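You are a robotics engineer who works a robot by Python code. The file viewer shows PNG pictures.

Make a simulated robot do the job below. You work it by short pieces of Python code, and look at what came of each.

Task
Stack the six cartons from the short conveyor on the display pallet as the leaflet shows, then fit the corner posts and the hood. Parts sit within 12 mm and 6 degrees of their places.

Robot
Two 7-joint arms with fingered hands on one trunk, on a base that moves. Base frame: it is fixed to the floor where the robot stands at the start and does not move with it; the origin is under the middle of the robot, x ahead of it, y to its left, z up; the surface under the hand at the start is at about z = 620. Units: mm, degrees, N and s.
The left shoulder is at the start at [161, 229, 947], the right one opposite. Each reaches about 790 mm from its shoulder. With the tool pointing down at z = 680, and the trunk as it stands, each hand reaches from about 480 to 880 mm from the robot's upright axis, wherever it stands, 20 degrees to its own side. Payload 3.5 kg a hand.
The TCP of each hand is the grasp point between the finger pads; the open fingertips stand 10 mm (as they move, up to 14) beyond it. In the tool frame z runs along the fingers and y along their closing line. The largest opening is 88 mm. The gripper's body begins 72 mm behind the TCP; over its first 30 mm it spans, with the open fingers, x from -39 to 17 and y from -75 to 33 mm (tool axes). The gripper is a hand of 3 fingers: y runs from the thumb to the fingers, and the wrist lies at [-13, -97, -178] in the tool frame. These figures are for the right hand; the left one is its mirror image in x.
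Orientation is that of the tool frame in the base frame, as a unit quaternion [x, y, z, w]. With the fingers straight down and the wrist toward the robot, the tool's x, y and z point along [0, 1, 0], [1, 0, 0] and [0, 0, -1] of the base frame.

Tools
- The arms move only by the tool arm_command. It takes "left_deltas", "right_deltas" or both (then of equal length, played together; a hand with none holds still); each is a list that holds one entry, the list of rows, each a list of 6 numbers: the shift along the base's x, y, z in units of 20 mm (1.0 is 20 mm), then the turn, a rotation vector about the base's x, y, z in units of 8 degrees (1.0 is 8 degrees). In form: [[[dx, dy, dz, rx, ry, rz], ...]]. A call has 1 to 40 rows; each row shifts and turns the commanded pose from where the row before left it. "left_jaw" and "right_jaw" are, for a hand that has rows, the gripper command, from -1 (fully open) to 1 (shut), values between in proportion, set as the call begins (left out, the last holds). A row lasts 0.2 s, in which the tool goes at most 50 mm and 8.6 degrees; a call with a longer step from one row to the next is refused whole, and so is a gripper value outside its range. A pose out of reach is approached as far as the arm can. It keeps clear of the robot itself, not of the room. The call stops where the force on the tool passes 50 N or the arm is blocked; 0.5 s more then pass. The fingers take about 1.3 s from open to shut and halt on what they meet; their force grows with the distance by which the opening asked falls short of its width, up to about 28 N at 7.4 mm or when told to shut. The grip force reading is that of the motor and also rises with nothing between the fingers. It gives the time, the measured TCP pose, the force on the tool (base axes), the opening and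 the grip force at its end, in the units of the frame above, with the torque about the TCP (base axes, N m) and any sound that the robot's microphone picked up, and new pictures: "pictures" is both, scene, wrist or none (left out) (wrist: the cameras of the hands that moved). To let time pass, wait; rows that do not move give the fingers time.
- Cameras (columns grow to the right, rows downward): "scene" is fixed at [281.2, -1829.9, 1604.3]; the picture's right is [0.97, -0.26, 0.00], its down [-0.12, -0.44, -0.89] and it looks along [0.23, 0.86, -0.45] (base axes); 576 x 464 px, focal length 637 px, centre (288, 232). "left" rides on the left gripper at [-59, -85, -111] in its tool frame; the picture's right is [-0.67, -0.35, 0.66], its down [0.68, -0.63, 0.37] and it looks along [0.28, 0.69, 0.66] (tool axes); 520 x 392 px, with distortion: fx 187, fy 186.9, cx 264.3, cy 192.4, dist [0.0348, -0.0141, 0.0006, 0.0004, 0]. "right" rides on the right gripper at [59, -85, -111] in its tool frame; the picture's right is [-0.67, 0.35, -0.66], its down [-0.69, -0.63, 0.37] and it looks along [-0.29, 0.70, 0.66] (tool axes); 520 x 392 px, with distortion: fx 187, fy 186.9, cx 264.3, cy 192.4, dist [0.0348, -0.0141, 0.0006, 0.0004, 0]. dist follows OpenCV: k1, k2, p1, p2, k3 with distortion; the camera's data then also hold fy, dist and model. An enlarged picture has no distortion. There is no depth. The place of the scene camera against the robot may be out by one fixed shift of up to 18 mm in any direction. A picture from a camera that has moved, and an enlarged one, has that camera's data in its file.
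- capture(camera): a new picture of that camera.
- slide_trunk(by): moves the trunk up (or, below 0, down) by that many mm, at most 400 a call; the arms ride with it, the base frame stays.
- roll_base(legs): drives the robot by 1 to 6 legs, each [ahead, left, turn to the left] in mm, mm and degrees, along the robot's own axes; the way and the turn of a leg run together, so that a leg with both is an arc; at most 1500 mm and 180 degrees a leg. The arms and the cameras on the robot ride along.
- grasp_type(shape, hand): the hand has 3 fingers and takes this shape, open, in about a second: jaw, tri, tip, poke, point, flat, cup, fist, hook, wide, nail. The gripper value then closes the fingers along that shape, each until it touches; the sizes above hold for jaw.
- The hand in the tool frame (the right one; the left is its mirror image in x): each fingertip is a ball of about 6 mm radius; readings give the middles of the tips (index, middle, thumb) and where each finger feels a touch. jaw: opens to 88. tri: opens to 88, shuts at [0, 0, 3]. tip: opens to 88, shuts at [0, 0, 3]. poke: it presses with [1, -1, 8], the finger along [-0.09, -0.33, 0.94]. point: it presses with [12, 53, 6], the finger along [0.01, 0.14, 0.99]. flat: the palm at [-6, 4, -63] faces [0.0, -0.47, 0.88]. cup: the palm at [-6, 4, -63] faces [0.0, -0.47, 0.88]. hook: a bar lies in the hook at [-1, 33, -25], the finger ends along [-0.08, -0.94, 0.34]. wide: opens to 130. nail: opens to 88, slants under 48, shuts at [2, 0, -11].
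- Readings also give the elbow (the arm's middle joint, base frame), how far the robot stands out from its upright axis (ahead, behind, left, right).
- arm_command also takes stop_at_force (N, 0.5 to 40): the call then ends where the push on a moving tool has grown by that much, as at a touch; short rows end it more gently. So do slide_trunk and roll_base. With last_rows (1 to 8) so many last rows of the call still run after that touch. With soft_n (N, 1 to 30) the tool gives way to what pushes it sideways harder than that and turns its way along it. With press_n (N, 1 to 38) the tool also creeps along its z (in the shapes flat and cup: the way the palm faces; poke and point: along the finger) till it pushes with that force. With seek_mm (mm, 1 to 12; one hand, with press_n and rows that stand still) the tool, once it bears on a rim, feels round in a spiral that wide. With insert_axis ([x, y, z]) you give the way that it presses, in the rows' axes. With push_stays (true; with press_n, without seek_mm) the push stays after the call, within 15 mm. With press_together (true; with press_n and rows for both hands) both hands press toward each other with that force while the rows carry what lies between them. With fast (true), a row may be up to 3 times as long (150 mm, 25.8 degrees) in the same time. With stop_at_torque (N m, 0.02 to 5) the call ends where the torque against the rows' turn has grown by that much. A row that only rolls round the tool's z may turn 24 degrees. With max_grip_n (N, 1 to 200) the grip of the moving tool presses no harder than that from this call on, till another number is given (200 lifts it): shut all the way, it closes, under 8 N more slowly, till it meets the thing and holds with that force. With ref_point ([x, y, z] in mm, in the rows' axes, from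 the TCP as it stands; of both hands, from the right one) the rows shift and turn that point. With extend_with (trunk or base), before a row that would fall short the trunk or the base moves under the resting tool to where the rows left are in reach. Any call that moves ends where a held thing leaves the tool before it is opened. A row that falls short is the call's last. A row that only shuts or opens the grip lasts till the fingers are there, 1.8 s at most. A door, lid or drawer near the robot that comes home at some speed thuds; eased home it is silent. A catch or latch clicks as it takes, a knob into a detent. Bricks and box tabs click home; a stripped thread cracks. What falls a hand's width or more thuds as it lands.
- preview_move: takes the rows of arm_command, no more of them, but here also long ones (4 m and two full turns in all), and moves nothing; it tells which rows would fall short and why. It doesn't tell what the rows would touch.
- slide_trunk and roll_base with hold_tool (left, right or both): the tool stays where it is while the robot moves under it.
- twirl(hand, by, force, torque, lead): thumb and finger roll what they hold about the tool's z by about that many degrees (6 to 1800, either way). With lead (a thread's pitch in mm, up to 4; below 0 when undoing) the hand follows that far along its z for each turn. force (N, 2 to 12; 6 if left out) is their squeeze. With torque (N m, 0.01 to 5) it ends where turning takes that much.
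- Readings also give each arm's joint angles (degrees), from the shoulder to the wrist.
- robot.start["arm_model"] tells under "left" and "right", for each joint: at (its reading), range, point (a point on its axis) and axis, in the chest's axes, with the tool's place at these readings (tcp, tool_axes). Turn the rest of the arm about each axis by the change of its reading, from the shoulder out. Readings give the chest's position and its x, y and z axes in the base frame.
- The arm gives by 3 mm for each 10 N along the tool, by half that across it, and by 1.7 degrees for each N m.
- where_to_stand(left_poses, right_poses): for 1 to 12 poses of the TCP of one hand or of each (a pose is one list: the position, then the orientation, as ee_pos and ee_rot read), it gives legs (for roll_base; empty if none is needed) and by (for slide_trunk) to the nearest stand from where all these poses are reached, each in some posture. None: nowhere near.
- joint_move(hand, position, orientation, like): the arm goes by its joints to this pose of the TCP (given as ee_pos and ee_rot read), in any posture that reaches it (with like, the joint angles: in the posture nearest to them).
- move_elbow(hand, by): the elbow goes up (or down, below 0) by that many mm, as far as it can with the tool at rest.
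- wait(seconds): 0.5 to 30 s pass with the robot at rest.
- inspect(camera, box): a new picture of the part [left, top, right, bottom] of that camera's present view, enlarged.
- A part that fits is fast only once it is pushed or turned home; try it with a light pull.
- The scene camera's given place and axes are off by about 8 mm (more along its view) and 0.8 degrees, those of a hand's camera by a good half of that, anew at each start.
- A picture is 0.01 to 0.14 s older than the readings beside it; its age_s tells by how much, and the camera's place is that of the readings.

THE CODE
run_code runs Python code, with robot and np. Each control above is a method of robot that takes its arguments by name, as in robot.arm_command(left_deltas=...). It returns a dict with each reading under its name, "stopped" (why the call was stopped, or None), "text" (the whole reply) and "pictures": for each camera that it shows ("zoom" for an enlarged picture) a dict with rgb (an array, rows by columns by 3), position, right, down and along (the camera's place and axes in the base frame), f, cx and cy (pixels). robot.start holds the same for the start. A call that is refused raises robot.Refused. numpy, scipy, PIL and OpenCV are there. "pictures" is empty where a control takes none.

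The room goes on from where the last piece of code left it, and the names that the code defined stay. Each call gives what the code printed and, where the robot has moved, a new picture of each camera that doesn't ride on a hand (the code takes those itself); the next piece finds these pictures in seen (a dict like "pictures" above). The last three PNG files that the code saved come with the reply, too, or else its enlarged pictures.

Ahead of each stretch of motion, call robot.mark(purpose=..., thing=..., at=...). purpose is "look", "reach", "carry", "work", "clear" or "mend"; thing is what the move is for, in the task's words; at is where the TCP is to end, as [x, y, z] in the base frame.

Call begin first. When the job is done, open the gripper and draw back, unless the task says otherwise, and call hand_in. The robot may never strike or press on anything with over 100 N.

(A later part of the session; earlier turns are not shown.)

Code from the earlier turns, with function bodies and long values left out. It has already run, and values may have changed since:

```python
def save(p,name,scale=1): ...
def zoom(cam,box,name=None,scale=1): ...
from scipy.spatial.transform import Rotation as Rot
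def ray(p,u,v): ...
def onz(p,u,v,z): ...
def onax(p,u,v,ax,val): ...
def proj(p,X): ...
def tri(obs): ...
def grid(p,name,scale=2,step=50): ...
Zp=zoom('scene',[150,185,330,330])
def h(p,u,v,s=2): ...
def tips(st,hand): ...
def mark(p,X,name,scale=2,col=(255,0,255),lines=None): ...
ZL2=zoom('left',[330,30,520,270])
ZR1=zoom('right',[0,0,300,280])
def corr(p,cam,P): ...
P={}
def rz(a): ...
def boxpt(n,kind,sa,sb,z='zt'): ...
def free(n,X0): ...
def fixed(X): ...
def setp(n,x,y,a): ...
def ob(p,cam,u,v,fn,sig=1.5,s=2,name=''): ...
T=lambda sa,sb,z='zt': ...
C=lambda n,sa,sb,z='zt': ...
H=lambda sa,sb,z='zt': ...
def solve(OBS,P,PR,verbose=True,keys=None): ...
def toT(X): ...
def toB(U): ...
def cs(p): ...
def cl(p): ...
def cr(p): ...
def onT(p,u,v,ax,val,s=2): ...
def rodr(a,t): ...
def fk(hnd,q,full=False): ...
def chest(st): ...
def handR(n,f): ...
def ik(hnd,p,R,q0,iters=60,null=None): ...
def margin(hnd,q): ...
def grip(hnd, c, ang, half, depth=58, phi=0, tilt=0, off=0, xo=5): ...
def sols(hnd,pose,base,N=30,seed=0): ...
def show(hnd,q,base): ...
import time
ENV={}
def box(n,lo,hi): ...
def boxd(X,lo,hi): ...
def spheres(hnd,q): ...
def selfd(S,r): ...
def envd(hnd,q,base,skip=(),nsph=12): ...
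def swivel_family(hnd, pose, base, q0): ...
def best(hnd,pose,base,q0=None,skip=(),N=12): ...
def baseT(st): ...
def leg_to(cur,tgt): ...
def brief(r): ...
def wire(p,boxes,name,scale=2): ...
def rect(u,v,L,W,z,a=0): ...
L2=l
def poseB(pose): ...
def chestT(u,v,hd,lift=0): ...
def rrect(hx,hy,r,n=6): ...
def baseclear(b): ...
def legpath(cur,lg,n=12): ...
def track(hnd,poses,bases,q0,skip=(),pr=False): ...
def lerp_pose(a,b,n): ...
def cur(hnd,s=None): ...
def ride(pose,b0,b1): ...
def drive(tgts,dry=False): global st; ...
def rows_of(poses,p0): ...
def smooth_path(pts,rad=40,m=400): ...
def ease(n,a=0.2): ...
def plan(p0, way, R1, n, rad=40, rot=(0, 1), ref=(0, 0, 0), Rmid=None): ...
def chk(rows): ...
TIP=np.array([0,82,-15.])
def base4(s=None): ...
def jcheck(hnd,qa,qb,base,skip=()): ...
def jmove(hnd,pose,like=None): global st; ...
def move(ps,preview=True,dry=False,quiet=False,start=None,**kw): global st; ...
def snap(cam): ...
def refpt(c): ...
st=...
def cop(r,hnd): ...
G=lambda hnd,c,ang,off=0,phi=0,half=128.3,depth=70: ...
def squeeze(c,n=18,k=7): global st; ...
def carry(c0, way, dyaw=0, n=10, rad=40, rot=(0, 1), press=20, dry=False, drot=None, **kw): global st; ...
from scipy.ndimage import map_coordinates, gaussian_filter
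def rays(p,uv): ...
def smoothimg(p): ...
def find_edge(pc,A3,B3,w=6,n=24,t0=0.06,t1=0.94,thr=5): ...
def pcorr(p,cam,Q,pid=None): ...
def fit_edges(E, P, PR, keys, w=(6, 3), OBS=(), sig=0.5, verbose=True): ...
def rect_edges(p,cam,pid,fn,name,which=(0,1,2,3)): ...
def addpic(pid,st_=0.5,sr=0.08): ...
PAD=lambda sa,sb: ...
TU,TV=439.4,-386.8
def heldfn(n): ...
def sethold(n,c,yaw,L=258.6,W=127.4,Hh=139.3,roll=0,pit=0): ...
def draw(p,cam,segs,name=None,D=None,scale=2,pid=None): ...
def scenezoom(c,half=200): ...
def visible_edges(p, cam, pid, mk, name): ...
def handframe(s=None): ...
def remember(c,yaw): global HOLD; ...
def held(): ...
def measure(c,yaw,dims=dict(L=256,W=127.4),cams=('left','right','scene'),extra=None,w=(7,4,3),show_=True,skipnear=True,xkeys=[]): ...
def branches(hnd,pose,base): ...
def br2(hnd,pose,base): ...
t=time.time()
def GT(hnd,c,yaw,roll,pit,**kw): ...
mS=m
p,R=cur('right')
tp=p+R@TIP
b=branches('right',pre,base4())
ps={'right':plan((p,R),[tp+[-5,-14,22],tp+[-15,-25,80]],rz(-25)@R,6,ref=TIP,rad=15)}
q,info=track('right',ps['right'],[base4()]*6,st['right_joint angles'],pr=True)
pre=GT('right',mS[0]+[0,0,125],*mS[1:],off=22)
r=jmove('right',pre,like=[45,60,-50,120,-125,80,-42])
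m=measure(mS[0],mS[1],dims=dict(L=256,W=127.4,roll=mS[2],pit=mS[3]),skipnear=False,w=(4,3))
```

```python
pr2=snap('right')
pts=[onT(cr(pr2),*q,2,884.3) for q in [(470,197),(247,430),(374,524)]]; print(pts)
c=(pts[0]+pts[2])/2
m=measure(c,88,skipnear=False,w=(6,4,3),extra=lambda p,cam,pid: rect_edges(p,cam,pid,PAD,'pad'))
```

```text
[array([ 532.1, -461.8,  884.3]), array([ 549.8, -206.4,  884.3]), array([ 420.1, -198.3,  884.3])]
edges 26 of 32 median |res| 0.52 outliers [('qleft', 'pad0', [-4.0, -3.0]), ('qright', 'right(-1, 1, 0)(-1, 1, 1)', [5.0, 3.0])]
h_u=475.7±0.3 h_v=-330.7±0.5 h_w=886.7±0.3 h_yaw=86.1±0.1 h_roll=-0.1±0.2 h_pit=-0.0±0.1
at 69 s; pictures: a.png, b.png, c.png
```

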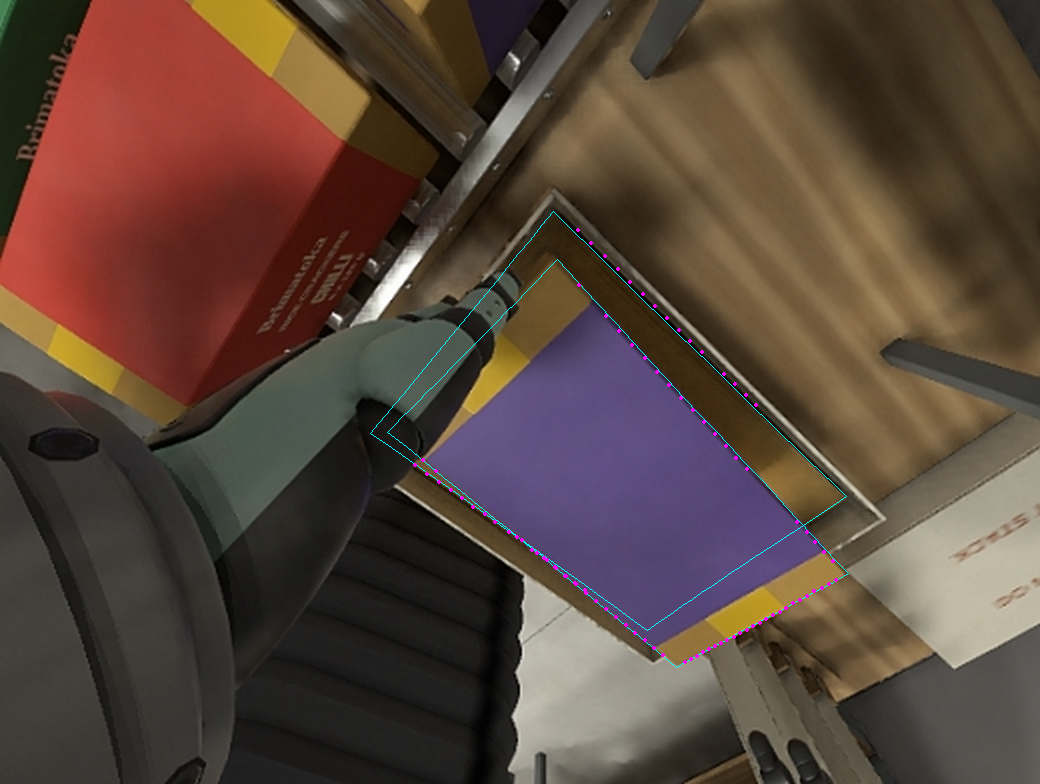

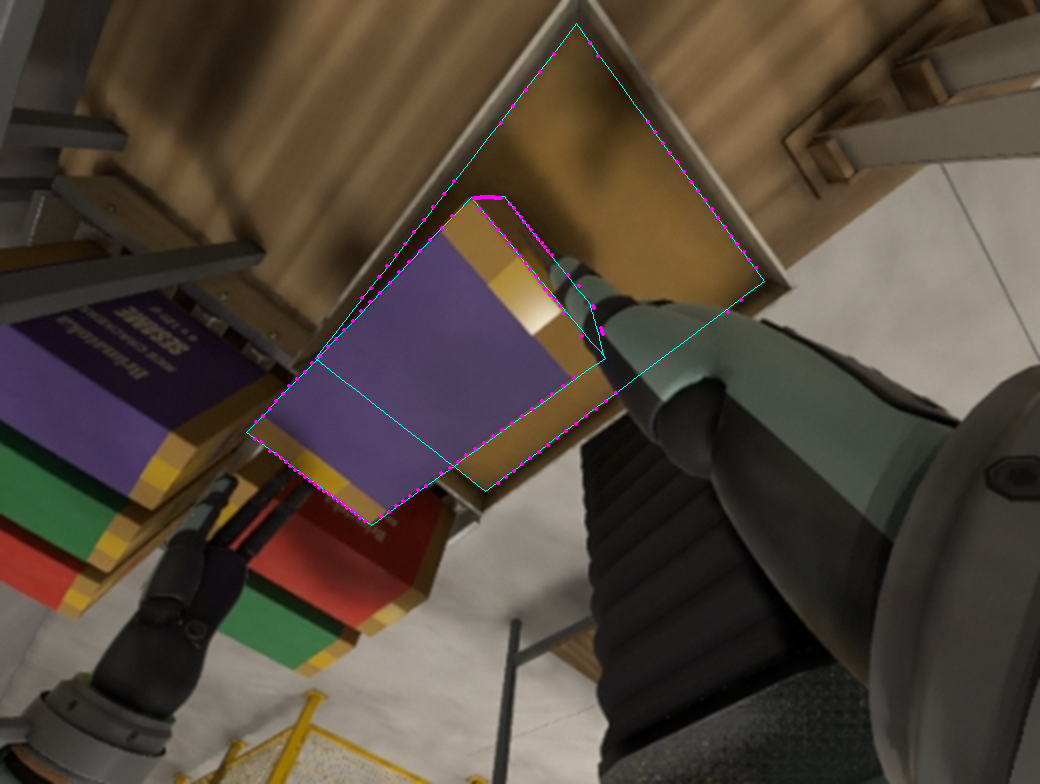

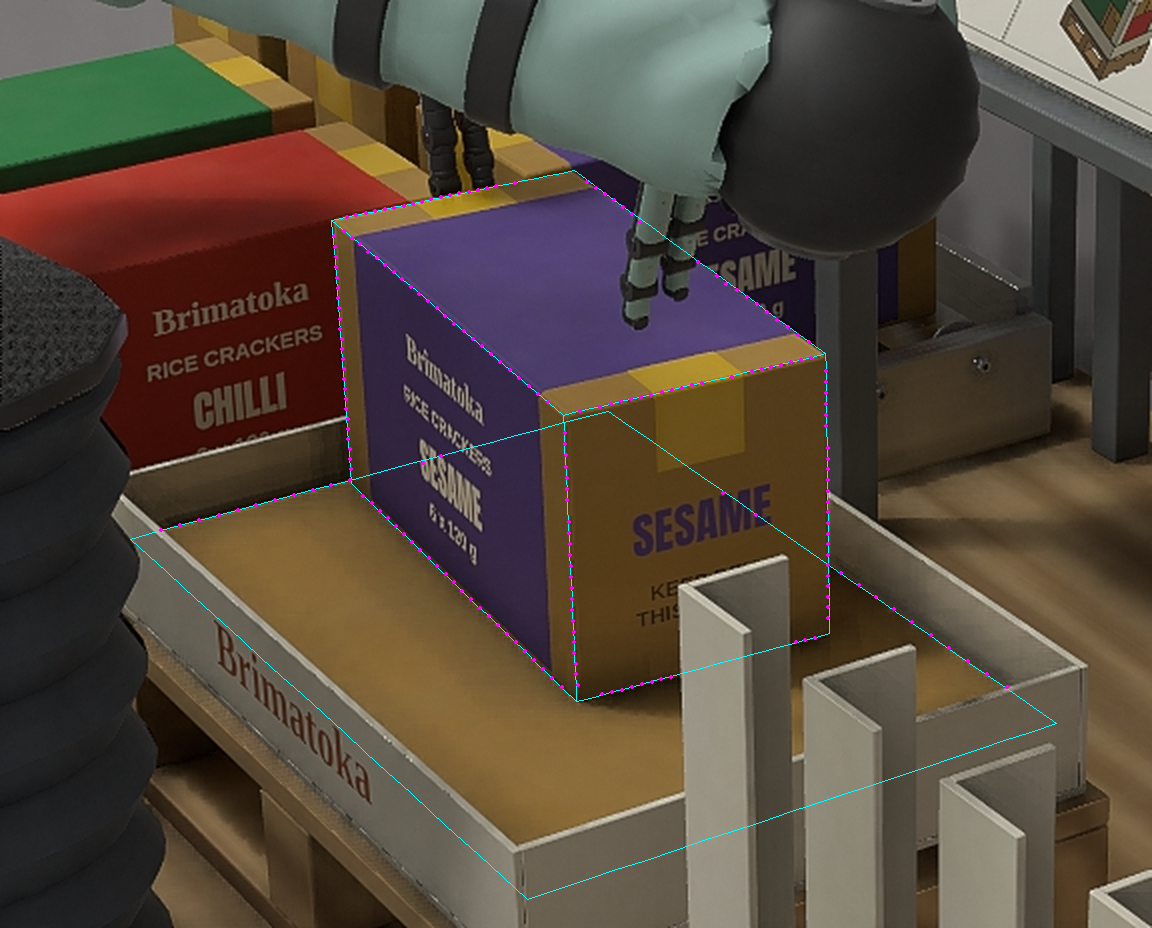

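```python
def find_ridge(pc,A3,B3,w=5,n=30,t0=0.05,t1=0.95,wid=3.0):
    img=smoothimg(pc).mean(2); Hh,Ww=img.shape; ts=np.linspace(t0,t1,n); X=A3+np.outer(ts,B3-A3)
    uv=proj(pc,X); uv2=proj(pc,X+(B3-A3)*0.002); tg=uv2-uv; tg/=np.linalg.norm(tg,axis=1)[:,None]; nr=np.c_[-tg[:,1],tg[:,0]]
    ss=np.arange(-w-4,w+4.01,0.25); out=[]
    for i in range(n):
        if not(w+6<uv[i,0]<Ww-w-6 and w+6<uv[i,1]<Hh-w-6): continue
        xy=uv[i]+np.outer(ss,nr[i])-0.5; pr=map_coordinates(img,[xy[:,1],xy[:,0]],order=1); k=10
        g=np.minimum(pr[k:-k]-pr[:-2*k],pr[k:-k]-pr[2*k:]); j=g.argmax()
        if g[j]>6: out.append((ts[i],uv[i]+ss[k:-k][j]*nr[i]))
    return out
def rimcheck(p,cam,z=775,pid=None):
    pc=pcorr(p,cam,P,pid); hl,hw=P['tray_L']/2-1.5,P['tray_W']/2-1.5
    for nm,a,b,ax in (('far',(hl,hw),(hl,-hw),0),('right',(hl,-hw),(-hl,-hw),1),('near',(-hl,-hw),(-hl,hw),0),('left',(-hl,hw),(hl,hw),1)):
        o=find_ridge(pc,toB([TU+a[0],TV+a[1],z]),toB([TU+b[0],TV+b[1],z]))
        if len(o)>4:
            vals=np.array([onT(pc,*q,2,z,s=1)[ax] for _,q in o]); print(' ',cam,nm,len(o),'median %.1f'%np.median(vals),'iqr %.1f'%(np.percentile(vals,75)-np.percentile(vals,25)),'model %.1f'%([TU,TV][ax]+a[ax]))
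ZRt=zoom('right',[130,0,420,270]); ZLt=zoom('left',[180,70,460,350]); ZSt=zoom('scene',[150,185,330,330])
for z in (775,777):
    print(z)
    for p_,cam in ((ZRt,'right'),(ZLt,'left'),(ZL2,'left'),(ZR1,'right'),(L2,'left'),(Zp,'scene'),(ZSt,'scene')): rimcheck(p_,cam,z)
```

```text
775
  right far 26 median 579.4 iqr 0.3 model 579.1
  right right 26 median -592.2 iqr 0.2 model -592.0
  right near 7 median 300.1 iqr 1.7 model 299.7
  right left 9 median -181.1 iqr 1.1 model -181.6
  left far 30 median 576.7 iqr 0.7 model 579.1
  left right 15 median -585.2 iqr 10.2 model -592.0
  left near 16 median 297.3 iqr 0.6 model 299.7
  left left 10 median -182.6 iqr 0.4 model -181.6
  left far 30 median 578.1 iqr 0.3 model 579.1
  left right 6 median -591.2 iqr 0.2 model -592.0
  left left 5 median -180.7 iqr 0.3 model -181.6
  right far 30 median 576.3 iqr 0.7 model 579.1
  right right 30 median -590.8 iqr 0.8 model -592.0
  right near 24 median 298.2 iqr 0.3 model 299.7
  right left 23 median -181.4 iqr 0.4 model -181.6
  left far 30 median 577.4 iqr 0.9 model 579.1
  left right 29 median -590.6 iqr 1.6 model -592.0
  left near 8 median 299.2 iqr 0.5 model 299.7
  left left 30 median -181.6 iqr 1.6 model -181.6
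  scene far 30 median 578.0 iqr 0.3 model 579.1
  scene right 19 median -592.0 iqr 0.2 model -592.0
  scene near 27 median 298.6 iqr 0.3 model 299.7
  scene left 30 median -183.3 iqr 0.6 model -181.6
  scene far 16 median 577.8 iqr 0.3 model 579.1
  scene right 16 median -591.8 iqr 1.1 model -592.0
  scene near 30 median 299.1 iqr 0.5 model 299.7
  scene left 17 median -182.7 iqr 0.5 model -181.6
777
  right far 26 median 578.9 iqr 0.4 model 579.1
  right right 25 median -591.7 iqr 0.3 model -592.0
  right near 9 median 301.3 iqr 3.1 model 299.7
  right left 9 median -183.3 iqr 1.1 model -181.6
  left far 30 median 576.6 iqr 0.6 model 579.1
  left right 15 median -582.9 iqr 9.4 model -592.0
  left near 15 median 299.2 iqr 0.4 model 299.7
  left left 11 median -182.6 iqr 0.5 model -181.6
  left far 30 median 577.6 iqr 0.3 model 579.1
  left right 6 median -589.5 iqr 0.2 model -592.0
  left left 5 median -180.8 iqr 0.3 model -181.6
  right far 30 median 574.2 iqr 0.8 model 579.1
  right right 30 median -589.6 iqr 0.7 model -592.0
  right near 23 median 297.6 iqr 0.3 model 299.7
  right left 23 median -182.5 iqr 0.2 model -181.6
  left far 30 median 576.6 iqr 0.9 model 579.1
  left right 29 median -588.0 iqr 1.5 model -592.0
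  left near 7 median 299.2 iqr 0.4 model 299.7
  left left 30 median -180.7 iqr 1.6 model -181.6
  scene far 30 median 575.7 iqr 0.3 model 579.1
  scene right 19 median -595.0 iqr 0.4 model -592.0
  scene near 26 median 297.1 iqr 0.2 model 299.7
  scene left 30 median -187.0 iqr 0.3 model -181.6
  scene far 16 median 575.8 iqr 0.3 model 579.1
  scene right 17 median -594.8 iqr 0.6 model -592.0
  scene near 29 median 297.7 iqr 0.4 model 299.7
  scene left 17 median -186.4 iqr 0.5 model -181.6
at 69 s; pictures: 159_zoom.png, 160_zoom.png, 161_zoom.png
```

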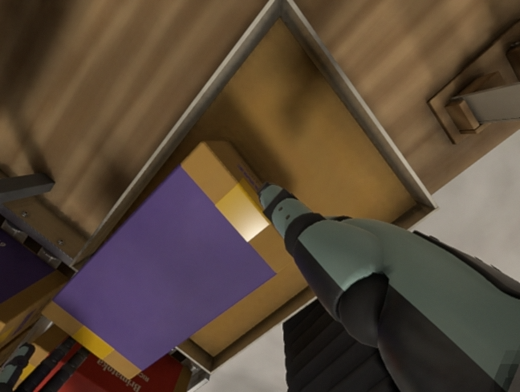

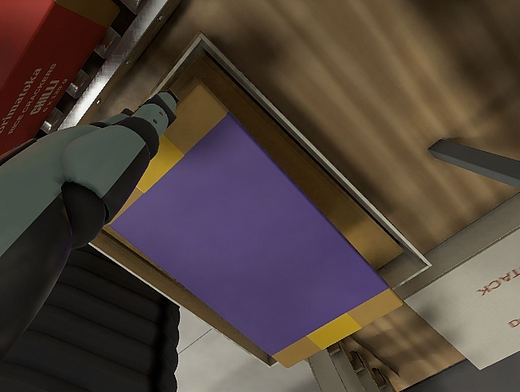

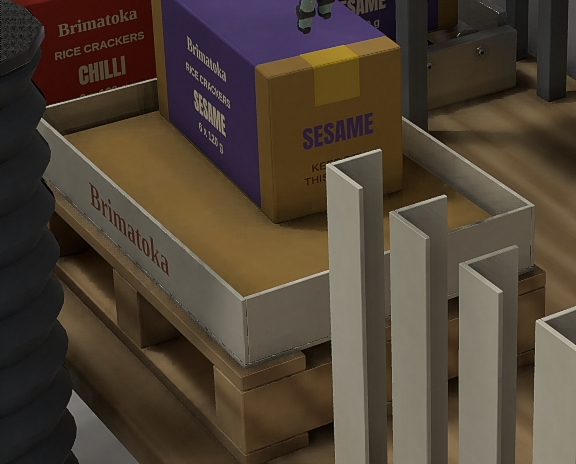

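```python
TU=438.5; ZP=746.5; CH=139.7
def relpose(name='h'): return np.array([P[name+'_u'],P[name+'_v'],P[name+'_w']])
def check_track(ps,skip=()):
    for hnd,poses in ps.items():
        q,info=track(hnd,poses,[base4()]*len(poses),st[hnd+'_joint angles'],skip=skip); print(' track',hnd,q.round(0),info)
ENV.pop('S')
c,yaw=m[0],m[1]
ps={}
for hnd in ('left','right'):
    g=G(hnd,c,yaw,5); tp=g[0]+g[1]@TIP; p,R=cur(hnd); t0=p+R@TIP
    ps[hnd]=plan((p,R),[[tp[0],tp[1],min(t0[2],c[2]+15)-3],tp],g[1],7,ref=TIP,rad=15,rot=(0,0.5)); print(t0,tp)
check_track(ps)
robot.mark(purpose='mend',thing='grip the slipped sesame carton anew',at=toB(ps['right'][-1][0]).tolist())
r=move(ps)
assert r['stopped'] is None
r=squeeze(c-[0,0,30],20,6)
m=measure(c,yaw,show_=False); remember(m[0],m[1])
```

```text
[ 495.2 -200.3  878.9] [ 457.1 -189.8  816.7]
[ 440.3 -473.3  937.2] [ 438.4 -467.8  816.7]
 track left [ 69.  44. -88.  86. 116. -59. 139.] {'err': np.float64(0.0), 'margin': 28, 'self': 154, 'env': (138, 'N0', 8)}
 track right [  50.   58.  -73.  112. -128.   59.  -28.] {'err': np.float64(0.0), 'margin': 21, 'self': 174, 'env': (123, 'post0', 5)}
stopped: None t 71.2 base [  28.2 -379.1   10.8] trunk [-319.0, 136.0]
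  left [ 452.2 -242.5  883.1] F [ 0.4 -0.7 -0.5] q [ 70.  44. -89.  89. 115. -58. 140.] op 0.0 0.1
  right [ 442.2 -413.6  880.5] F [ 0.5 -0.2 -0.4] q [  38.   54.  -58.  113. -136.   71.  -35.] op 0.0 0.1
  * left joints allow a turn about the tool's z of [180.0, -50.0]
  * right joints allow a turn about the tool's z of [350.0, -30.0]
  * stops so far 1, the hardest at 59 N
stopped: None t 72.9 base [  28.2 -379.2   10.8] trunk [-319.0, 136.0]
  left [ 453.1 -255.5  881.8] F [ 4.2 19.  -0.3] q [ 70.  43. -89.  89. 113. -57. 143.] op 80.6 0.1
  right [ 443.  -402.4  881. ] F [ -2.3 -18.2  -0.4] q [  39.   52.  -59.  113. -138.   73.  -33.] op 80.5 0.0
  * left_mean force [-2.58, 10.44, -0.2]
  * left_touch [[-9.9, 78.2, -15.8], None, [-26.0, 24.9, -47.8]]
  * right_mean force [3.19, -11.89, 0.06]
  * right_touch [[10.3, 77.9, -17.5], None, [26.1, 23.9, -48.1]]
  * left joints allow a turn about the tool's z of [180.0, -50.0]
  * right joints allow a turn about the tool's z of [350.0, -30.0]
  * stops so far 1, the hardest at 59 N
left cop [ 470. -259.  878.] [[466.5, -197.5, 821.1], [446.5, -194.9, 811.5], [490.5, -197.0, 860.3]]
right cop [ 471. -406.  883.] [[448.6, -461.6, 822.8], [428.1, -460.9, 811.5], [471.1, -465.0, 858.4]]
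edges 14 of 15 median |res| 0.26 outliers []
h_u=476.1±0.5 h_v=-329.4±0.9 h_w=886.5±0.5 h_yaw=86.0±0.1 h_roll=-0.1±0.2 h_pit=0.2±0.1
hold (array([  1.4, -28. ,   5.1]), np.float64(-0.13420985231303462))
at 73 s; pictures: scene, 167_zoom.png
```

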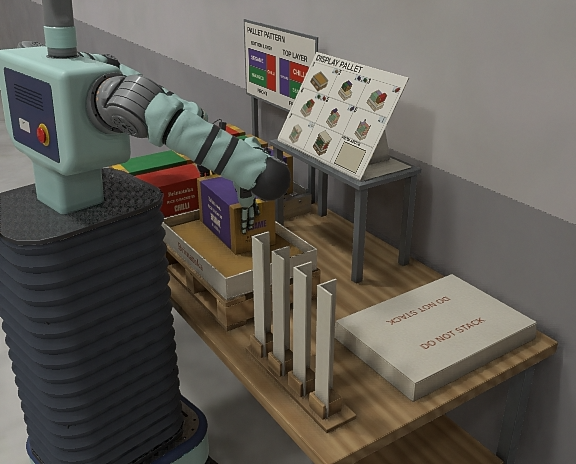

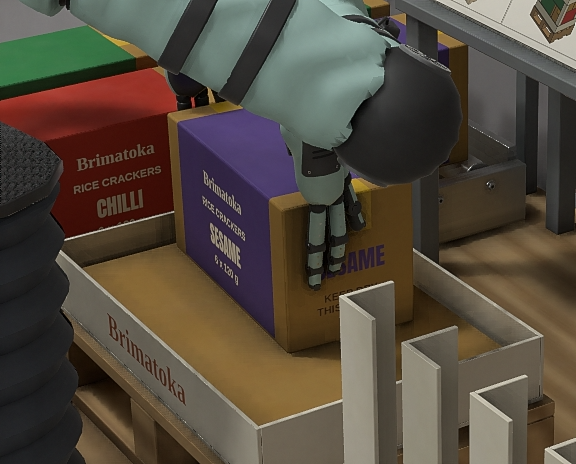

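```python
def carry(c0,way,dyaw=0,n=10,rad=40,rot=(0,1),press=20,dry=False,drot=None,minm=15,**kw):
    global st
    c0=np.array(c0,float)
    R1=rz(dyaw) if drot is None else drot
    path=plan((c0,np.eye(3)),way,R1,n,rad=rad,rot=rot)
    rows=rows_of(path,(c0,np.eye(3))); args={}; ok=True
    for hnd in ('left','right'):
        p,R=cur(hnd); poses=[(c+Q@(p-c0),Q@R) for c,Q in path]; rr=rows_of(poses,(p,R)); args[hnd+'_deltas']=[rr]
        cc=chk(rr); assert cc[0]<50 and cc[1]<8.6,cc
        q,info=track(hnd,poses,[base4()]*len(poses),st[hnd+'_joint angles']); print(' track',hnd,q.round(0),info)
        ok&=info['err']<1 and info['margin']>=minm and info['self']>25 and info['env'][0]>15
    tx=robot.preview_move(**args)['text']
    if 'short' in tx or dry: print(tx)
    if dry: return
    assert ok and 'short' not in tx
    r=robot.arm_command(left_deltas=[rows],right_deltas=[rows],press_n=press,press_together=True,ref_point=refpt(c0),**kw); st=r; brief(r)
    assert r['stopped'] is None
    return r
def brief(r):
    print('stopped:',r['stopped'],'t',r['time_s'],'base',np.array(baseT(r)),'trunk',r['trunk travel left (down, up)'])
    for hnd in ('left','right'):
        print(' ',hnd,toT(r[hnd+'_ee_pos']),'F',toT(r[hnd+'_ft_force']),'q',np.array(r[hnd+'_joint angles']).round(0),'op',r[hnd+'_opening'],r[hnd+'_grip_force'])
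    known=set(robot.start)
    for k in r:
        if k not in known and 'joints allow' not in k and 'stops so far' not in k: print('  *',k,r[k])
tgt=np.array([TU+64.7,TV+64.7,ZP+CH])
c,yaw=held()
robot.mark(purpose='carry',thing='sesame carton',at=toB(tgt+[-28,-74,-5]).tolist())
r=carry(c,[c+[0,0,13],tgt+[0,0,13],tgt+[0,0,9]],90-yaw,n=7,rad=8,rot=(0.15,0.9))
c,yaw=held(); print(c,yaw)
m=measure(c,yaw); print(tgt)
```

```text
track left [ 72.  42. -88.  84. 116. -58. 144.] {'err': np.float64(0.0), 'margin': 27, 'self': 152, 'env': (147, 'N0', 8)}
 track right [  57.   55.  -76.  103. -118.   59.  -36.] {'err': np.float64(0.0), 'margin': 30, 'self': 167, 'env': (106, 'post0', 4)}
stopped: None t 74.8 base [  28.2 -379.2   10.8] trunk [-319.0, 136.0]
  left [ 475.1 -247.4  890.3] F [ 0.6 20.7 -5. ] q [ 72.  43. -89.  86. 115. -58. 145.] op 0.0 0.0
  right [ 476.9 -397.5  888.9] F [  0.5 -20.3  -4.4] q [  44.   51.  -59.  105. -130.   73.  -43.] op 0.0 0.1
  * left_touch [[-11.0, 77.6, -16.1], None, [-27.4, 26.6, -45.0]]
  * right_touch [[9.7, 78.9, -17.1], [-10.6, 86.6, -12.2], [27.7, 26.1, -46.2]]
[ 504.  -320.7  894.7] 90.52615265040927
edges 14 of 15 median |res| 0.49 outliers []
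h_u=504.7±0.7 h_v=-322.0±1.1 h_w=892.9±0.6 h_yaw=90.6±0.1 h_roll=1.9±0.2 h_pit=0.1±0.1
[ 503.2 -322.1  886.2]
at 75 s; pictures: scene, a.png, b.png, c.png
```

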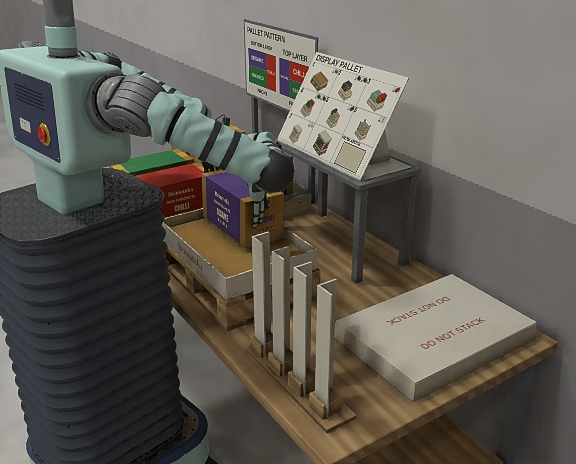

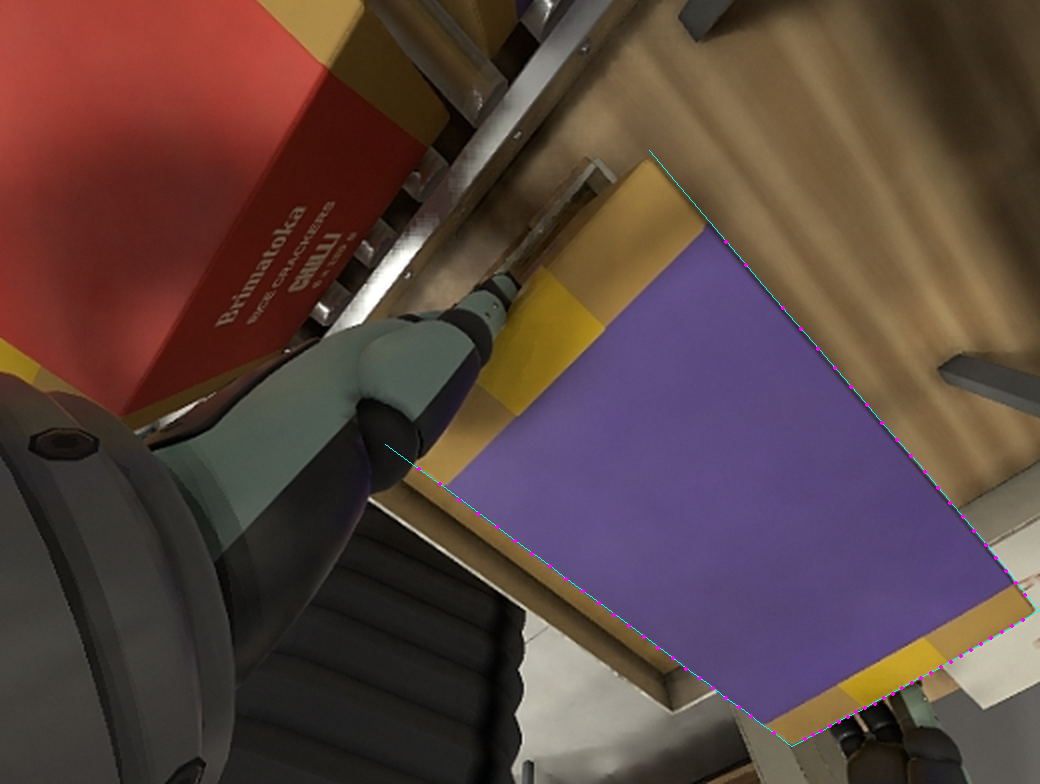

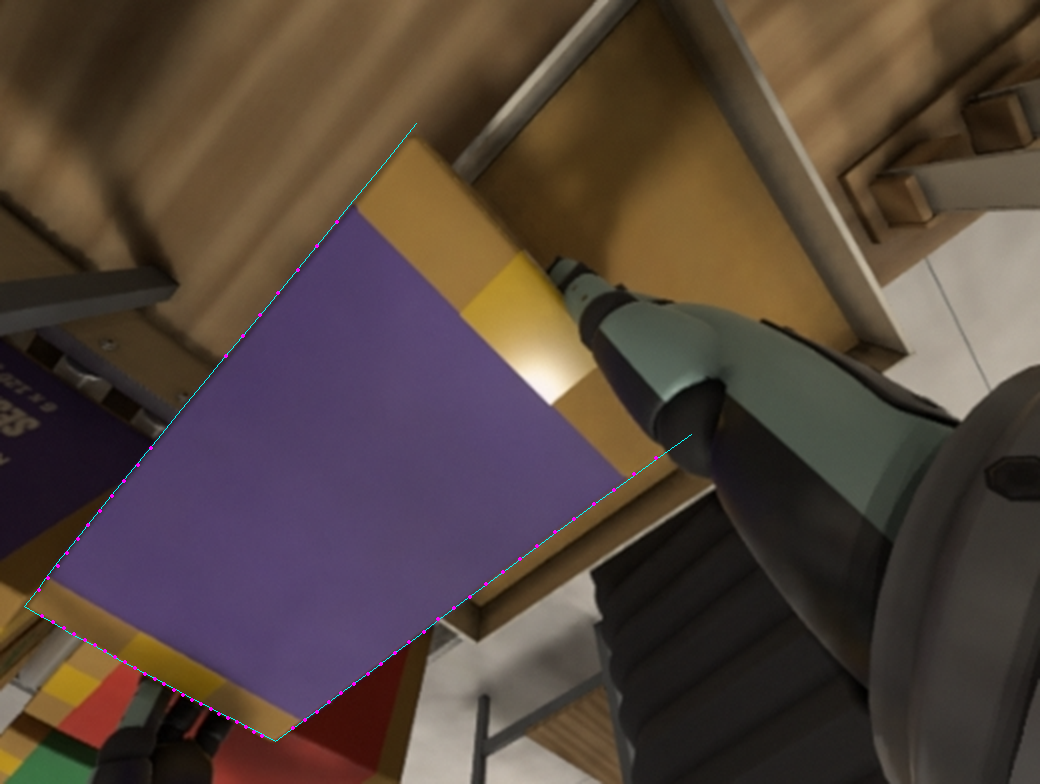

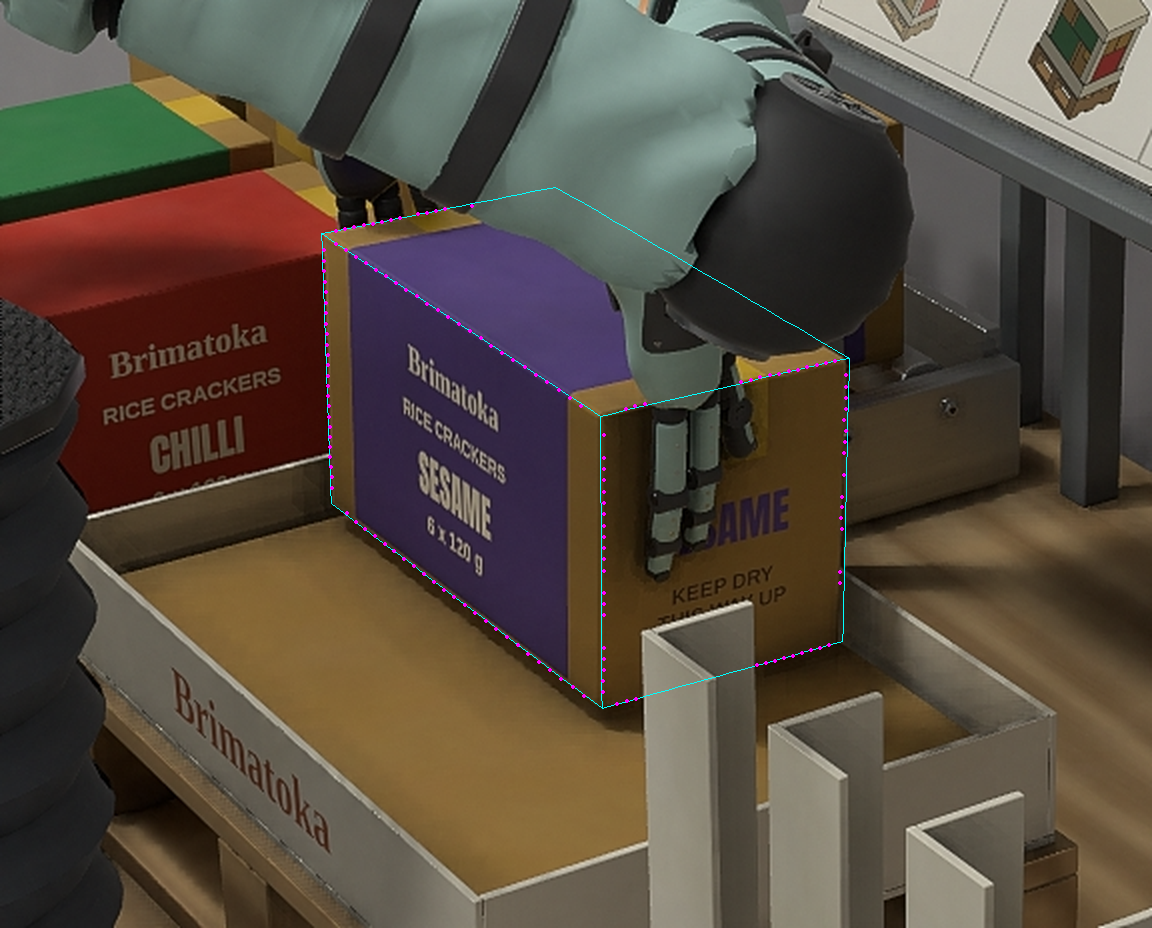

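```python
def Rm(m): return rz(m[1])@Rot.from_rotvec(np.radians([m[2],m[3],0])).as_matrix()
def setdown(m,tgt,yaw,n=5,over=2.0):
    h=min(5,max(m[0][2]-tgt[2]-1,2))
    return carry(m[0],[tgt+[0,0,h],tgt-[0,0,over]],drot=rz(yaw)@Rm(m).T,n=n,rad=2,rot=(0,0.6))
r=setdown(m,tgt,90)
m=measure(tgt,90,show_=False)
```

```text
track left [ 70.  42. -87.  84. 113. -57. 143.] {'err': np.float64(0.0), 'margin': 29, 'self': 152, 'env': (140, 'N0', 8)}
 track right [  53.   54.  -73.  104. -124.   60.  -35.] {'err': np.float64(0.0), 'margin': 37, 'self': 164, 'env': (114, 'post0', 4)}
stopped: None t 76.3 base [  28.2 -379.1   10.8] trunk [-319.0, 136.0]
  left [ 474.1 -245.5  882.3] F [-1. 21. -3.] q [ 70.  43. -89.  86. 111. -55. 144.] op 0.0 0.1
  right [ 473.6 -397.6  880.9] F [ -1.5 -18.6   4.9] q [  43.   51.  -60.  106. -134.   71.  -41.] op 80.6 0.0
  * left_touch [[-9.9, 79.1, -16.9], [10.2, 87.6, -11.0], [-29.2, 26.0, -46.3]]
  * right_touch [[10.7, 77.4, -15.6], [-8.4, 86.0, -10.9], [26.5, 23.9, -45.5]]
edges 14 of 15 median |res| 0.31 outliers []
h_u=502.2±0.4 h_v=-319.9±0.8 h_w=886.0±0.4 h_yaw=88.8±0.1 h_roll=-0.1±0.2 h_pit=0.2±0.1
at 76 s; pictures: scene, 179_zoom.png
```

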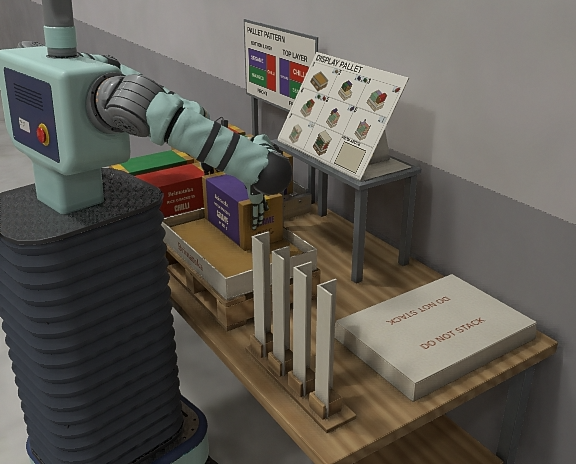

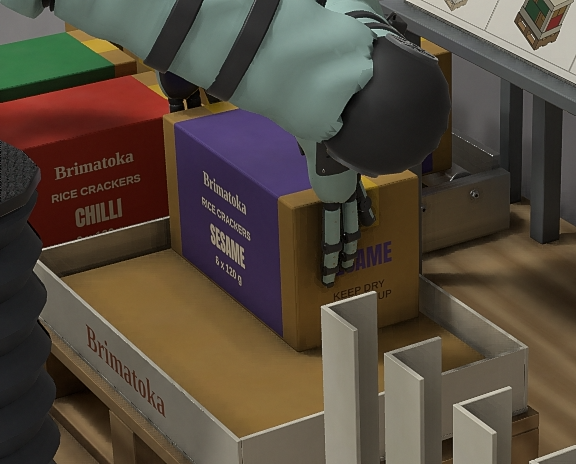

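```python
r=carry(m[0],[m[0]+[0.3,-0.5,4],tgt+[0.3,0,4],tgt+[0.3,0,0]],90.1-m[1],n=5,rad=2,rot=(0.15,0.75))
m=measure(tgt,90,show_=False)
```

```text
track left [ 71.  43. -89.  86. 112. -55. 145.] {'err': np.float64(0.0), 'margin': 27, 'self': 153, 'env': (142, 'N0', 8)}
 track right [  54.   54.  -73.  103. -123.   60.  -37.] {'err': np.float64(0.0), 'margin': 34, 'self': 164, 'env': (110, 'post0', 4)}
stopped: None t 77.8 base [  28.2 -379.2   10.8] trunk [-319.0, 136.0]
  left [ 474.6 -251.   880.6] F [-0.9 18.5 -0.7] q [ 71.  42. -89.  87. 110. -54. 146.] op 0.0 0.0
  right [ 477.  -400.5  878.6] F [ -0.6 -20.4  -2.2] q [  43.   51.  -59.  104. -132.   70.  -43.] op 0.1 0.0
  * left_touch [[-9.1, 77.8, -16.6], [9.2, 86.1, -10.7], [-29.9, 25.7, -46.7]]
  * right_touch [[10.0, 78.9, -17.7], [-8.8, 87.2, -11.7], [31.1, 24.1, -47.3]]
edges 14 of 15 median |res| 0.43 outliers []
h_u=506.5±0.5 h_v=-324.2±0.9 h_w=886.7±0.4 h_yaw=91.2±0.1 h_roll=0.2±0.2 h_pit=0.2±0.1
at 78 s; pictures: scene, 185_zoom.png
```

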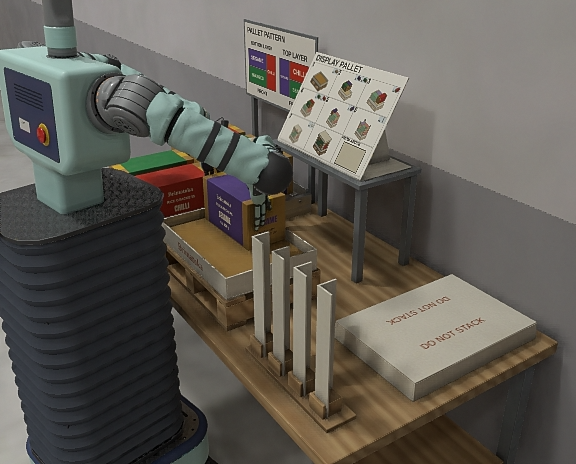

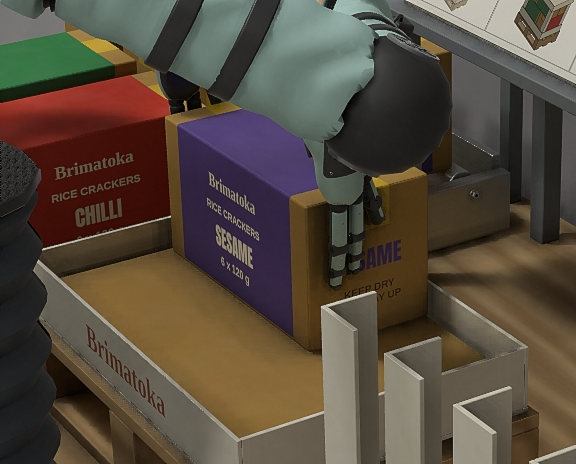

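```python
PLACED={'B_sesame':m}
def cbox(n,m,L=257,W=128):
    a=np.radians(m[1]); hu=abs(np.cos(a))*L/2+abs(np.sin(a))*W/2; hv=abs(np.sin(a))*L/2+abs(np.cos(a))*W/2
    box(n,(m[0][0]-hu,m[0][1]-hv,m[0][2]-140),(m[0][0]+hu,m[0][1]+hv,m[0][2]))
cbox('B_sesame',m)
def release(up=115,out=15,extra=(0,0,0),n=7):
    mid,a=handframe(); ax=rz(a)@[1,0,0]; ps={}
    for hnd,s in (('left',1),('right',-1)):
        p,R=cur(hnd); o=out[hnd] if isinstance(out,dict) else out
        w1=p+s*ax*o
        ps[hnd]=[(p+s*ax*o*0.6,R),(w1,R)]+plan((w1,R),[w1+[0,0,up*0.8],w1+[0,0,up]+np.array(extra)],R,n-2,rad=20)
    return move(ps)
robot.mark(purpose='clear',thing='sesame carton',at=(np.array(st['right_ee_pos'])+[0,0,120]).tolist())
r=release(120)
G=lambda hnd,c,ang,off=0,phi=0,half=128.0,depth=70,xo=24: grip(hnd,c,ang,half,tilt=-1,off=off,phi=phi,xo=xo,depth=depth)
def scan(c,ang,bases,half=128,phi=0,br=dict(left='neg',right='pos'),dz=(0,175)):
    for base in bases:
        s=f'{base} clr{baseclear(base)} '
        for hnd in ('left','right'):
            for z in dz:
                v=branches(hnd,G(hnd,np.array(c)+[0,0,z],ang,half=half,phi=phi),base)[br[hnd]]
                s+=f'| {hnd[0]}{z}: '+(f'{v[0]} q4={v[1][3]:.0f} ' if v else '-- ')
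        print(s)
scan((415,143,837),0,[(20,300,-40,280),(20,340,-50,280),(0,340,-50,280),(20,360,-58,280),(25,330,-62,280),(10,380,-55,280)])
m=measure(m[0],m[1],skipnear=False,show_=False); PLACED['B_sesame']=m
```

```text
stopped: None t 79.9 base [  28.2 -379.2   10.8] trunk [-319.0, 136.0]
  left [ 473.3 -243.6  999.6] F [0.2 0.9 0.1] q [ 82.  52. -86.  98. 122. -64. 152.] op 0.0 0.1
  right [ 477.  -408.6  999.9] F [ 0.3 -0.2 -0.4] q [  52.   61.  -54.  116. -122.   81.  -42.] op 80.7 0.0
(20, 300, -40, 280) clr(50, 22) | l0: 52 q4=55 | l175: 25 q4=78 | r0: 10 q4=100 | r175: 25 q4=119 
(20, 340, -50, 280) clr(50, 25) | l0: 51 q4=62 | l175: 25 q4=83 | r0: 15 q4=94 | r175: 30 q4=114 
(0, 340, -50, 280) clr(61, 45) | l0: 52 q4=55 | l175: 25 q4=78 | r0: 20 q4=90 | r175: 35 q4=109 
(20, 360, -58, 280) clr(54, 29) | l0: 51 q4=69 | l175: 25 q4=88 | r0: 20 q4=89 | r175: 36 q4=108 
(25, 330, -62, 280) clr(72, 28) | l0: 52 q4=80 | l175: 24 q4=98 | r0: 18 q4=88 | r175: 30 q4=107 
(10, 380, -55, 280) clr(42, 37) | l0: 54 q4=57 | l175: 26 q4=79 | r0: 23 q4=88 | r175: 36 q4=108 
edges 17 of 17 median |res| 0.43 outliers []
h_u=505.3±0.4 h_v=-324.6±0.6 h_w=886.1±0.4 h_yaw=91.3±0.1 h_roll=-0.1±0.2 h_pit=-0.1±0.1
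at 80 s; pictures: scene, 191_zoom.png
```

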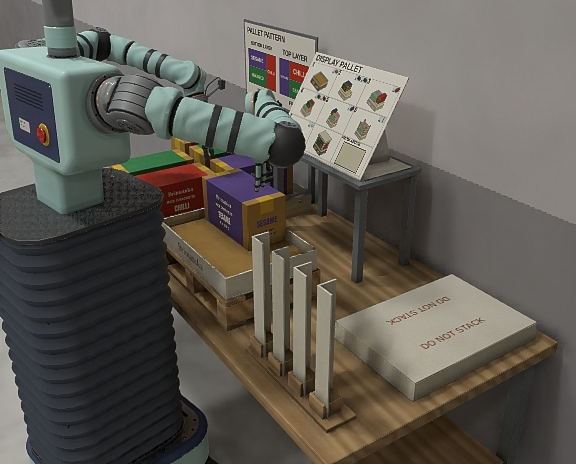

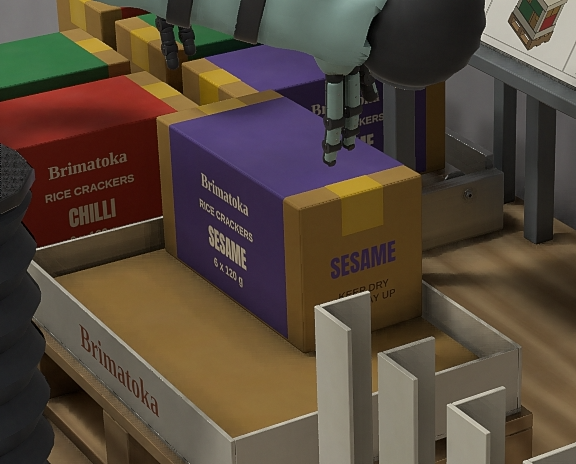

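```python
def simcycle(cp,angp,bp,ct,angt,bq,qs,half=128,phi=0,zup=None,skip=()):
    out={}
    for hnd in ('left','right'):
        zu=zup or cp[2]+172
        g=G(hnd,cp,angp,half=half,phi=phi); up=G(hnd,(cp[0],cp[1],zu),angp,half=half,phi=phi)
        b=branches(hnd,g,bp)[qs[hnd]]
        if b is None: print(hnd,'no pick'); continue
        q1,i1=track(hnd,lerp_pose(g,up,4),[bp]*4,b[1],skip)
        p1=ride(up,bp,bq); pre=G(hnd,(ct[0],ct[1],zu),angt,half=half,phi=phi); pl=G(hnd,ct,angt,half=half,phi=phi)
        # rigid interpolation about the carton centre
        c1=ride((np.array([cp[0],cp[1],zu]),np.eye(3)),bp,bq)[0]; a1=angp+bq[2]-bp[2]
        poses=[G(hnd,c1*(1-t)+np.array([ct[0],ct[1],zu])*t,a1*(1-t)+angt*t,half=half,phi=phi) for t in np.linspace(0,1,9)]+lerp_pose(pre,pl,3)
        q2,i2=track(hnd,poses,[bq]*len(poses),q1,skip)
        print(' ',hnd,'pick',b[0],[int(x) for x in b[1]],'lift m',i1['margin'],'self',i1['self'],'| place',q2.round(0),i2)
for bp in [(0,360,-55,280),(-15,370,-52,280)]:
  for bq in [(-60,-340,5,280),(-80,-380,12,280),(-60,-280,-5,280)]:
    print(bp,baseclear(bp),bq)
    simcycle((415,143,837),0,bp,(374,-322,886),90,bq,dict(left='pos',right='pos'),zup=1060)
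```

```text
(0, 360, -55, 280) (63, 47) (-60, -340, 5, 280)
  left pick 29 [59, 55, -86, 59, -85, 79, -143] lift m 33 self 180 | place [  66.   49.  -87.   98. -106.   54.  -52.] {'err': np.float64(0.0), 'margin': 32, 'self': 163, 'env': (114, 'B_sesame', 9)}
  right pick 22 [90, -1, -116, 86, -141, 44, 67] lift m 27 self 82 | place [  73.   56. -100.  107. -107.   39.  -31.] {'err': np.float64(0.0), 'margin': 20, 'self': 83, 'env': (114, 'B_sesame', 9)}
(0, 360, -55, 280) (63, 47) (-80, -380, 12, 280)
  left pick 29 [59, 55, -86, 59, -85, 79, -143] lift m 33 self 180 | place [ 68.  42. -86.  85. -98.  60. -69.] {'err': np.float64(0.0), 'margin': 35, 'self': 153, 'env': (114, 'B_sesame', 9)}
  right pick 22 [90, -1, -116, 86, -141, 44, 67] lift m 27 self 82 | place [  72.   58. -100.  107. -110.   38.  -22.] {'err': np.float64(0.0), 'margin': 20, 'self': 83, 'env': (114, 'B_sesame', 9)}
(0, 360, -55, 280) (63, 47) (-60, -280, -5, 280)
  left pick 29 [59, 55, -86, 59, -85, 79, -143] lift m 33 self 180 | place [  64.   53.  -88.  106. -116.   51.  -32.] {'err': np.float64(0.0), 'margin': 25, 'self': 168, 'env': (114, 'B_sesame', 9)}
  right pick 22 [90, -1, -116, 86, -141, 44, 67] lift m 27 self 82 | place [ 73.  52. -98.  99. -95.  45. -54.] {'err': np.float64(0.0), 'margin': 24, 'self': 83, 'env': (114, 'B_sesame', 9)}
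(-15, 370, -52, 280) (61, 60) (-60, -340, 5, 280)
  left pick 20 [60, 45, -82, 45, -90, 87, -152] lift m 26 self 168 | place [  66.   49.  -87.   98. -106.   54.  -52.] {'err': np.float64(0.0), 'margin': 30, 'self': 163, 'env': (114, 'B_sesame', 9)}
  right pick 24 [91, 1, -118, 84, -138, 41, 68] lift m 29 self 85 | place [  73.   56. -100.  107. -107.   40.  -31.] {'err': np.float64(0.0), 'margin': 21, 'self': 86, 'env': (114, 'B_sesame', 9)}
(-15, 370, -52, 280) (61, 60) (-80, -380, 12, 280)
  left pick 20 [60, 45, -82, 45, -90, 87, -152] lift m 26 self 168 | place [ 68.  42. -86.  85. -98.  60. -69.] {'err': np.float64(0.0), 'margin': 30, 'self': 153, 'env': (114, 'B_sesame', 9)}
  right pick 24 [91, 1, -118, 84, -138, 41, 68] lift m 29 self 85 | place [  72.   58. -100.  107. -110.   38.  -23.] {'err': np.float64(0.0), 'margin': 21, 'self': 86, 'env': (114, 'B_sesame', 9)}
(-15, 370, -52, 280) (61, 60) (-60, -280, -5, 280)
  left pick 20 [60, 45, -82, 45, -90, 87, -152] lift m 26 self 168 | place [  64.   53.  -88.  106. -116.   51.  -32.] {'err': np.float64(0.0), 'margin': 25, 'self': 168, 'env': (114, 'B_sesame', 9)}
  right pick 24 [91, 1, -118, 84, -138, 41, 68] lift m 29 self 85 | place [ 73.  52. -97.  99. -95.  45. -54.] {'err': np.float64(0.0), 'margin': 25, 'self': 86, 'env': (114, 'B_sesame', 9)}
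at 80 s; pictures: none, as the robot has not moved
```

```python
cN1=np.array([415.1,142.9,837])
robot.mark(purpose='reach',thing='seaweed carton',at=toB(cN1+[-85,24,-5]).tolist())
drive([(0,360,-55)])
pre=G('left',cN1+[0,0,125],0,5)
b=branches('left',pre,base4())['pos']; print(b)
jcheck('left',st['left_joint angles'],b[1],base4())
g=G('right',cN1+[0,0,95],0,6); tp=g[0]+g[1]@TIP
ps={'right':plan(cur('right'),[tp+[0,0,40],tp],g[1],10,ref=TIP,rot=(0,0.9))}
check_track(ps); move(ps,dry=True)
```

```text
legs [[-321.86840310232253, 712.648251141919, -65.75]] clear [63. 47.]
stopped: None t 84.6 base [  4.  372.8 -53.1] trunk [-318.0, 136.0]
  left [313.5  31.  999.3] F [-0.2 -0.3 -1. ] q [ 82.  52. -86.  98. 122. -64. 152.] op 0.0 0.1
  right [165.1 -43.6 999. ] F [-0.   0.5  0.3] q [  52.   61.  -54.  116. -123.   81.  -42.] op 80.7 0.0
  * cut short leg 1
(34, [75.0, 63.0, -91.0, 72.0, -83.0, 87.0, -138.0])
[364.  59. 933.] 163 (171, 'N1', 11)
[425. -25. 958.] 164 (185, 'N0', 11)
[ 459.  -86. 1011.] 166 (215, 'N0', 11)
[ 458. -115. 1067.] 167 (241, 'N0', 10)
[ 431. -112. 1096.] 169 (220, 'N1', 9)
[ 402.  -86. 1087.] 171 (192, 'N1', 9)
[ 392.  -44. 1047.] 172 (194, 'N1', 9)
[410.   4. 994.] 174 (193, 'N0', 11)
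[450.  55. 945.] 175 (164, 'N1', 11)
[503. 108. 910.] 177 (142, 'N1', 11)
[556. 165. 890.] 178 (129, 'F1', 11)
 track right [  87.   15.  -98.  104. -144.   66.   49.] {'err': np.float64(0.0), 'margin': 19, 'self': 107, 'env': (174, 'N1', 8)}
every row is in reach
right fingertips at the last pose, as now bent (base frame): [[205.0, 237.0, 866.0], [199.0, 255.0, 857.0], [212.0, 214.0, 905.0]]
at 85 s; pictures: scene
```

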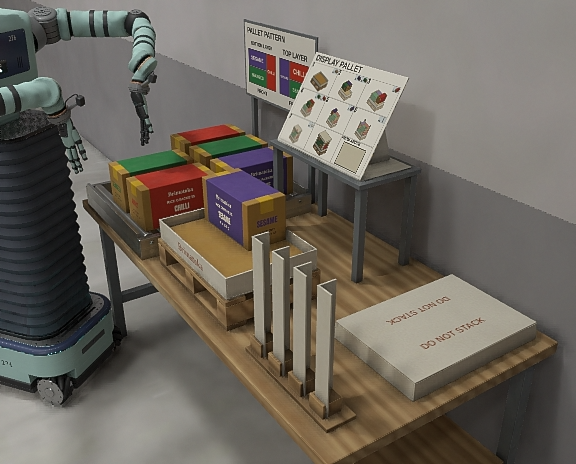

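```python
print(st['text']); print(baseclear(baseT(st)))
```

```text
time_s: 84.6
left_ee_pos: [286.0, 132.1, 999.3]
left_ee_rot: [0.334, 0.794, -0.475, -0.18]
left_ft_force: [-0.1, -0.3, -1.0]
left_ft_torque: [0.01, 0.03, 0.0]
left_opening: 0.0
left_grip_force: 0.1
left_shape: flat
left_fingertips: [[-10.0, 80.0, -19.9], [8.9, 88.6, -17.0], [-33.4, 48.0, -39.1]]
left_joint angles: [81.7, 52.1, -85.9, 98.1, 121.7, -63.6, 152.0]
left_elbow: [350.7, 496.1, 1255.4]
right_ee_pos: [170.3, 13.0, 999.0]
right_ee_rot: [0.801, -0.316, 0.203, -0.465]
right_ft_force: [-0.2, 0.5, 0.3]
right_ft_torque: [-0.01, -0.01, 0.0]
right_opening: 80.7
right_grip_force: 0.0
right_shape: flat
right_fingertips: [[10.2, 80.6, -19.6], [-8.8, 88.7, -15.9], [33.1, 47.7, -40.5]]
right_joint angles: [52.3, 60.6, -53.6, 116.3, -122.6, 81.1, -42.4]
right_elbow: [-186.0, -160.5, 1168.3]
trunk travel left (down, up): [-318.0, 136.0]
robot x, y, heading: [-118.5, 353.5, -34.0]
stands out: [544.0, 257.0, 459.0, 526.0]
chest position: [-132.0, 357.5, 1243.8]
chest axes: [[0.8255, -0.5619, -0.0533], [0.5627, 0.8267, -0.0001], [0.0441, -0.0299, 0.9986]]
stops so far: 1, the hardest at 59 N
cut short: leg 1
(46, 42)
at 85 s; pictures: none, as the robot has not moved
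```

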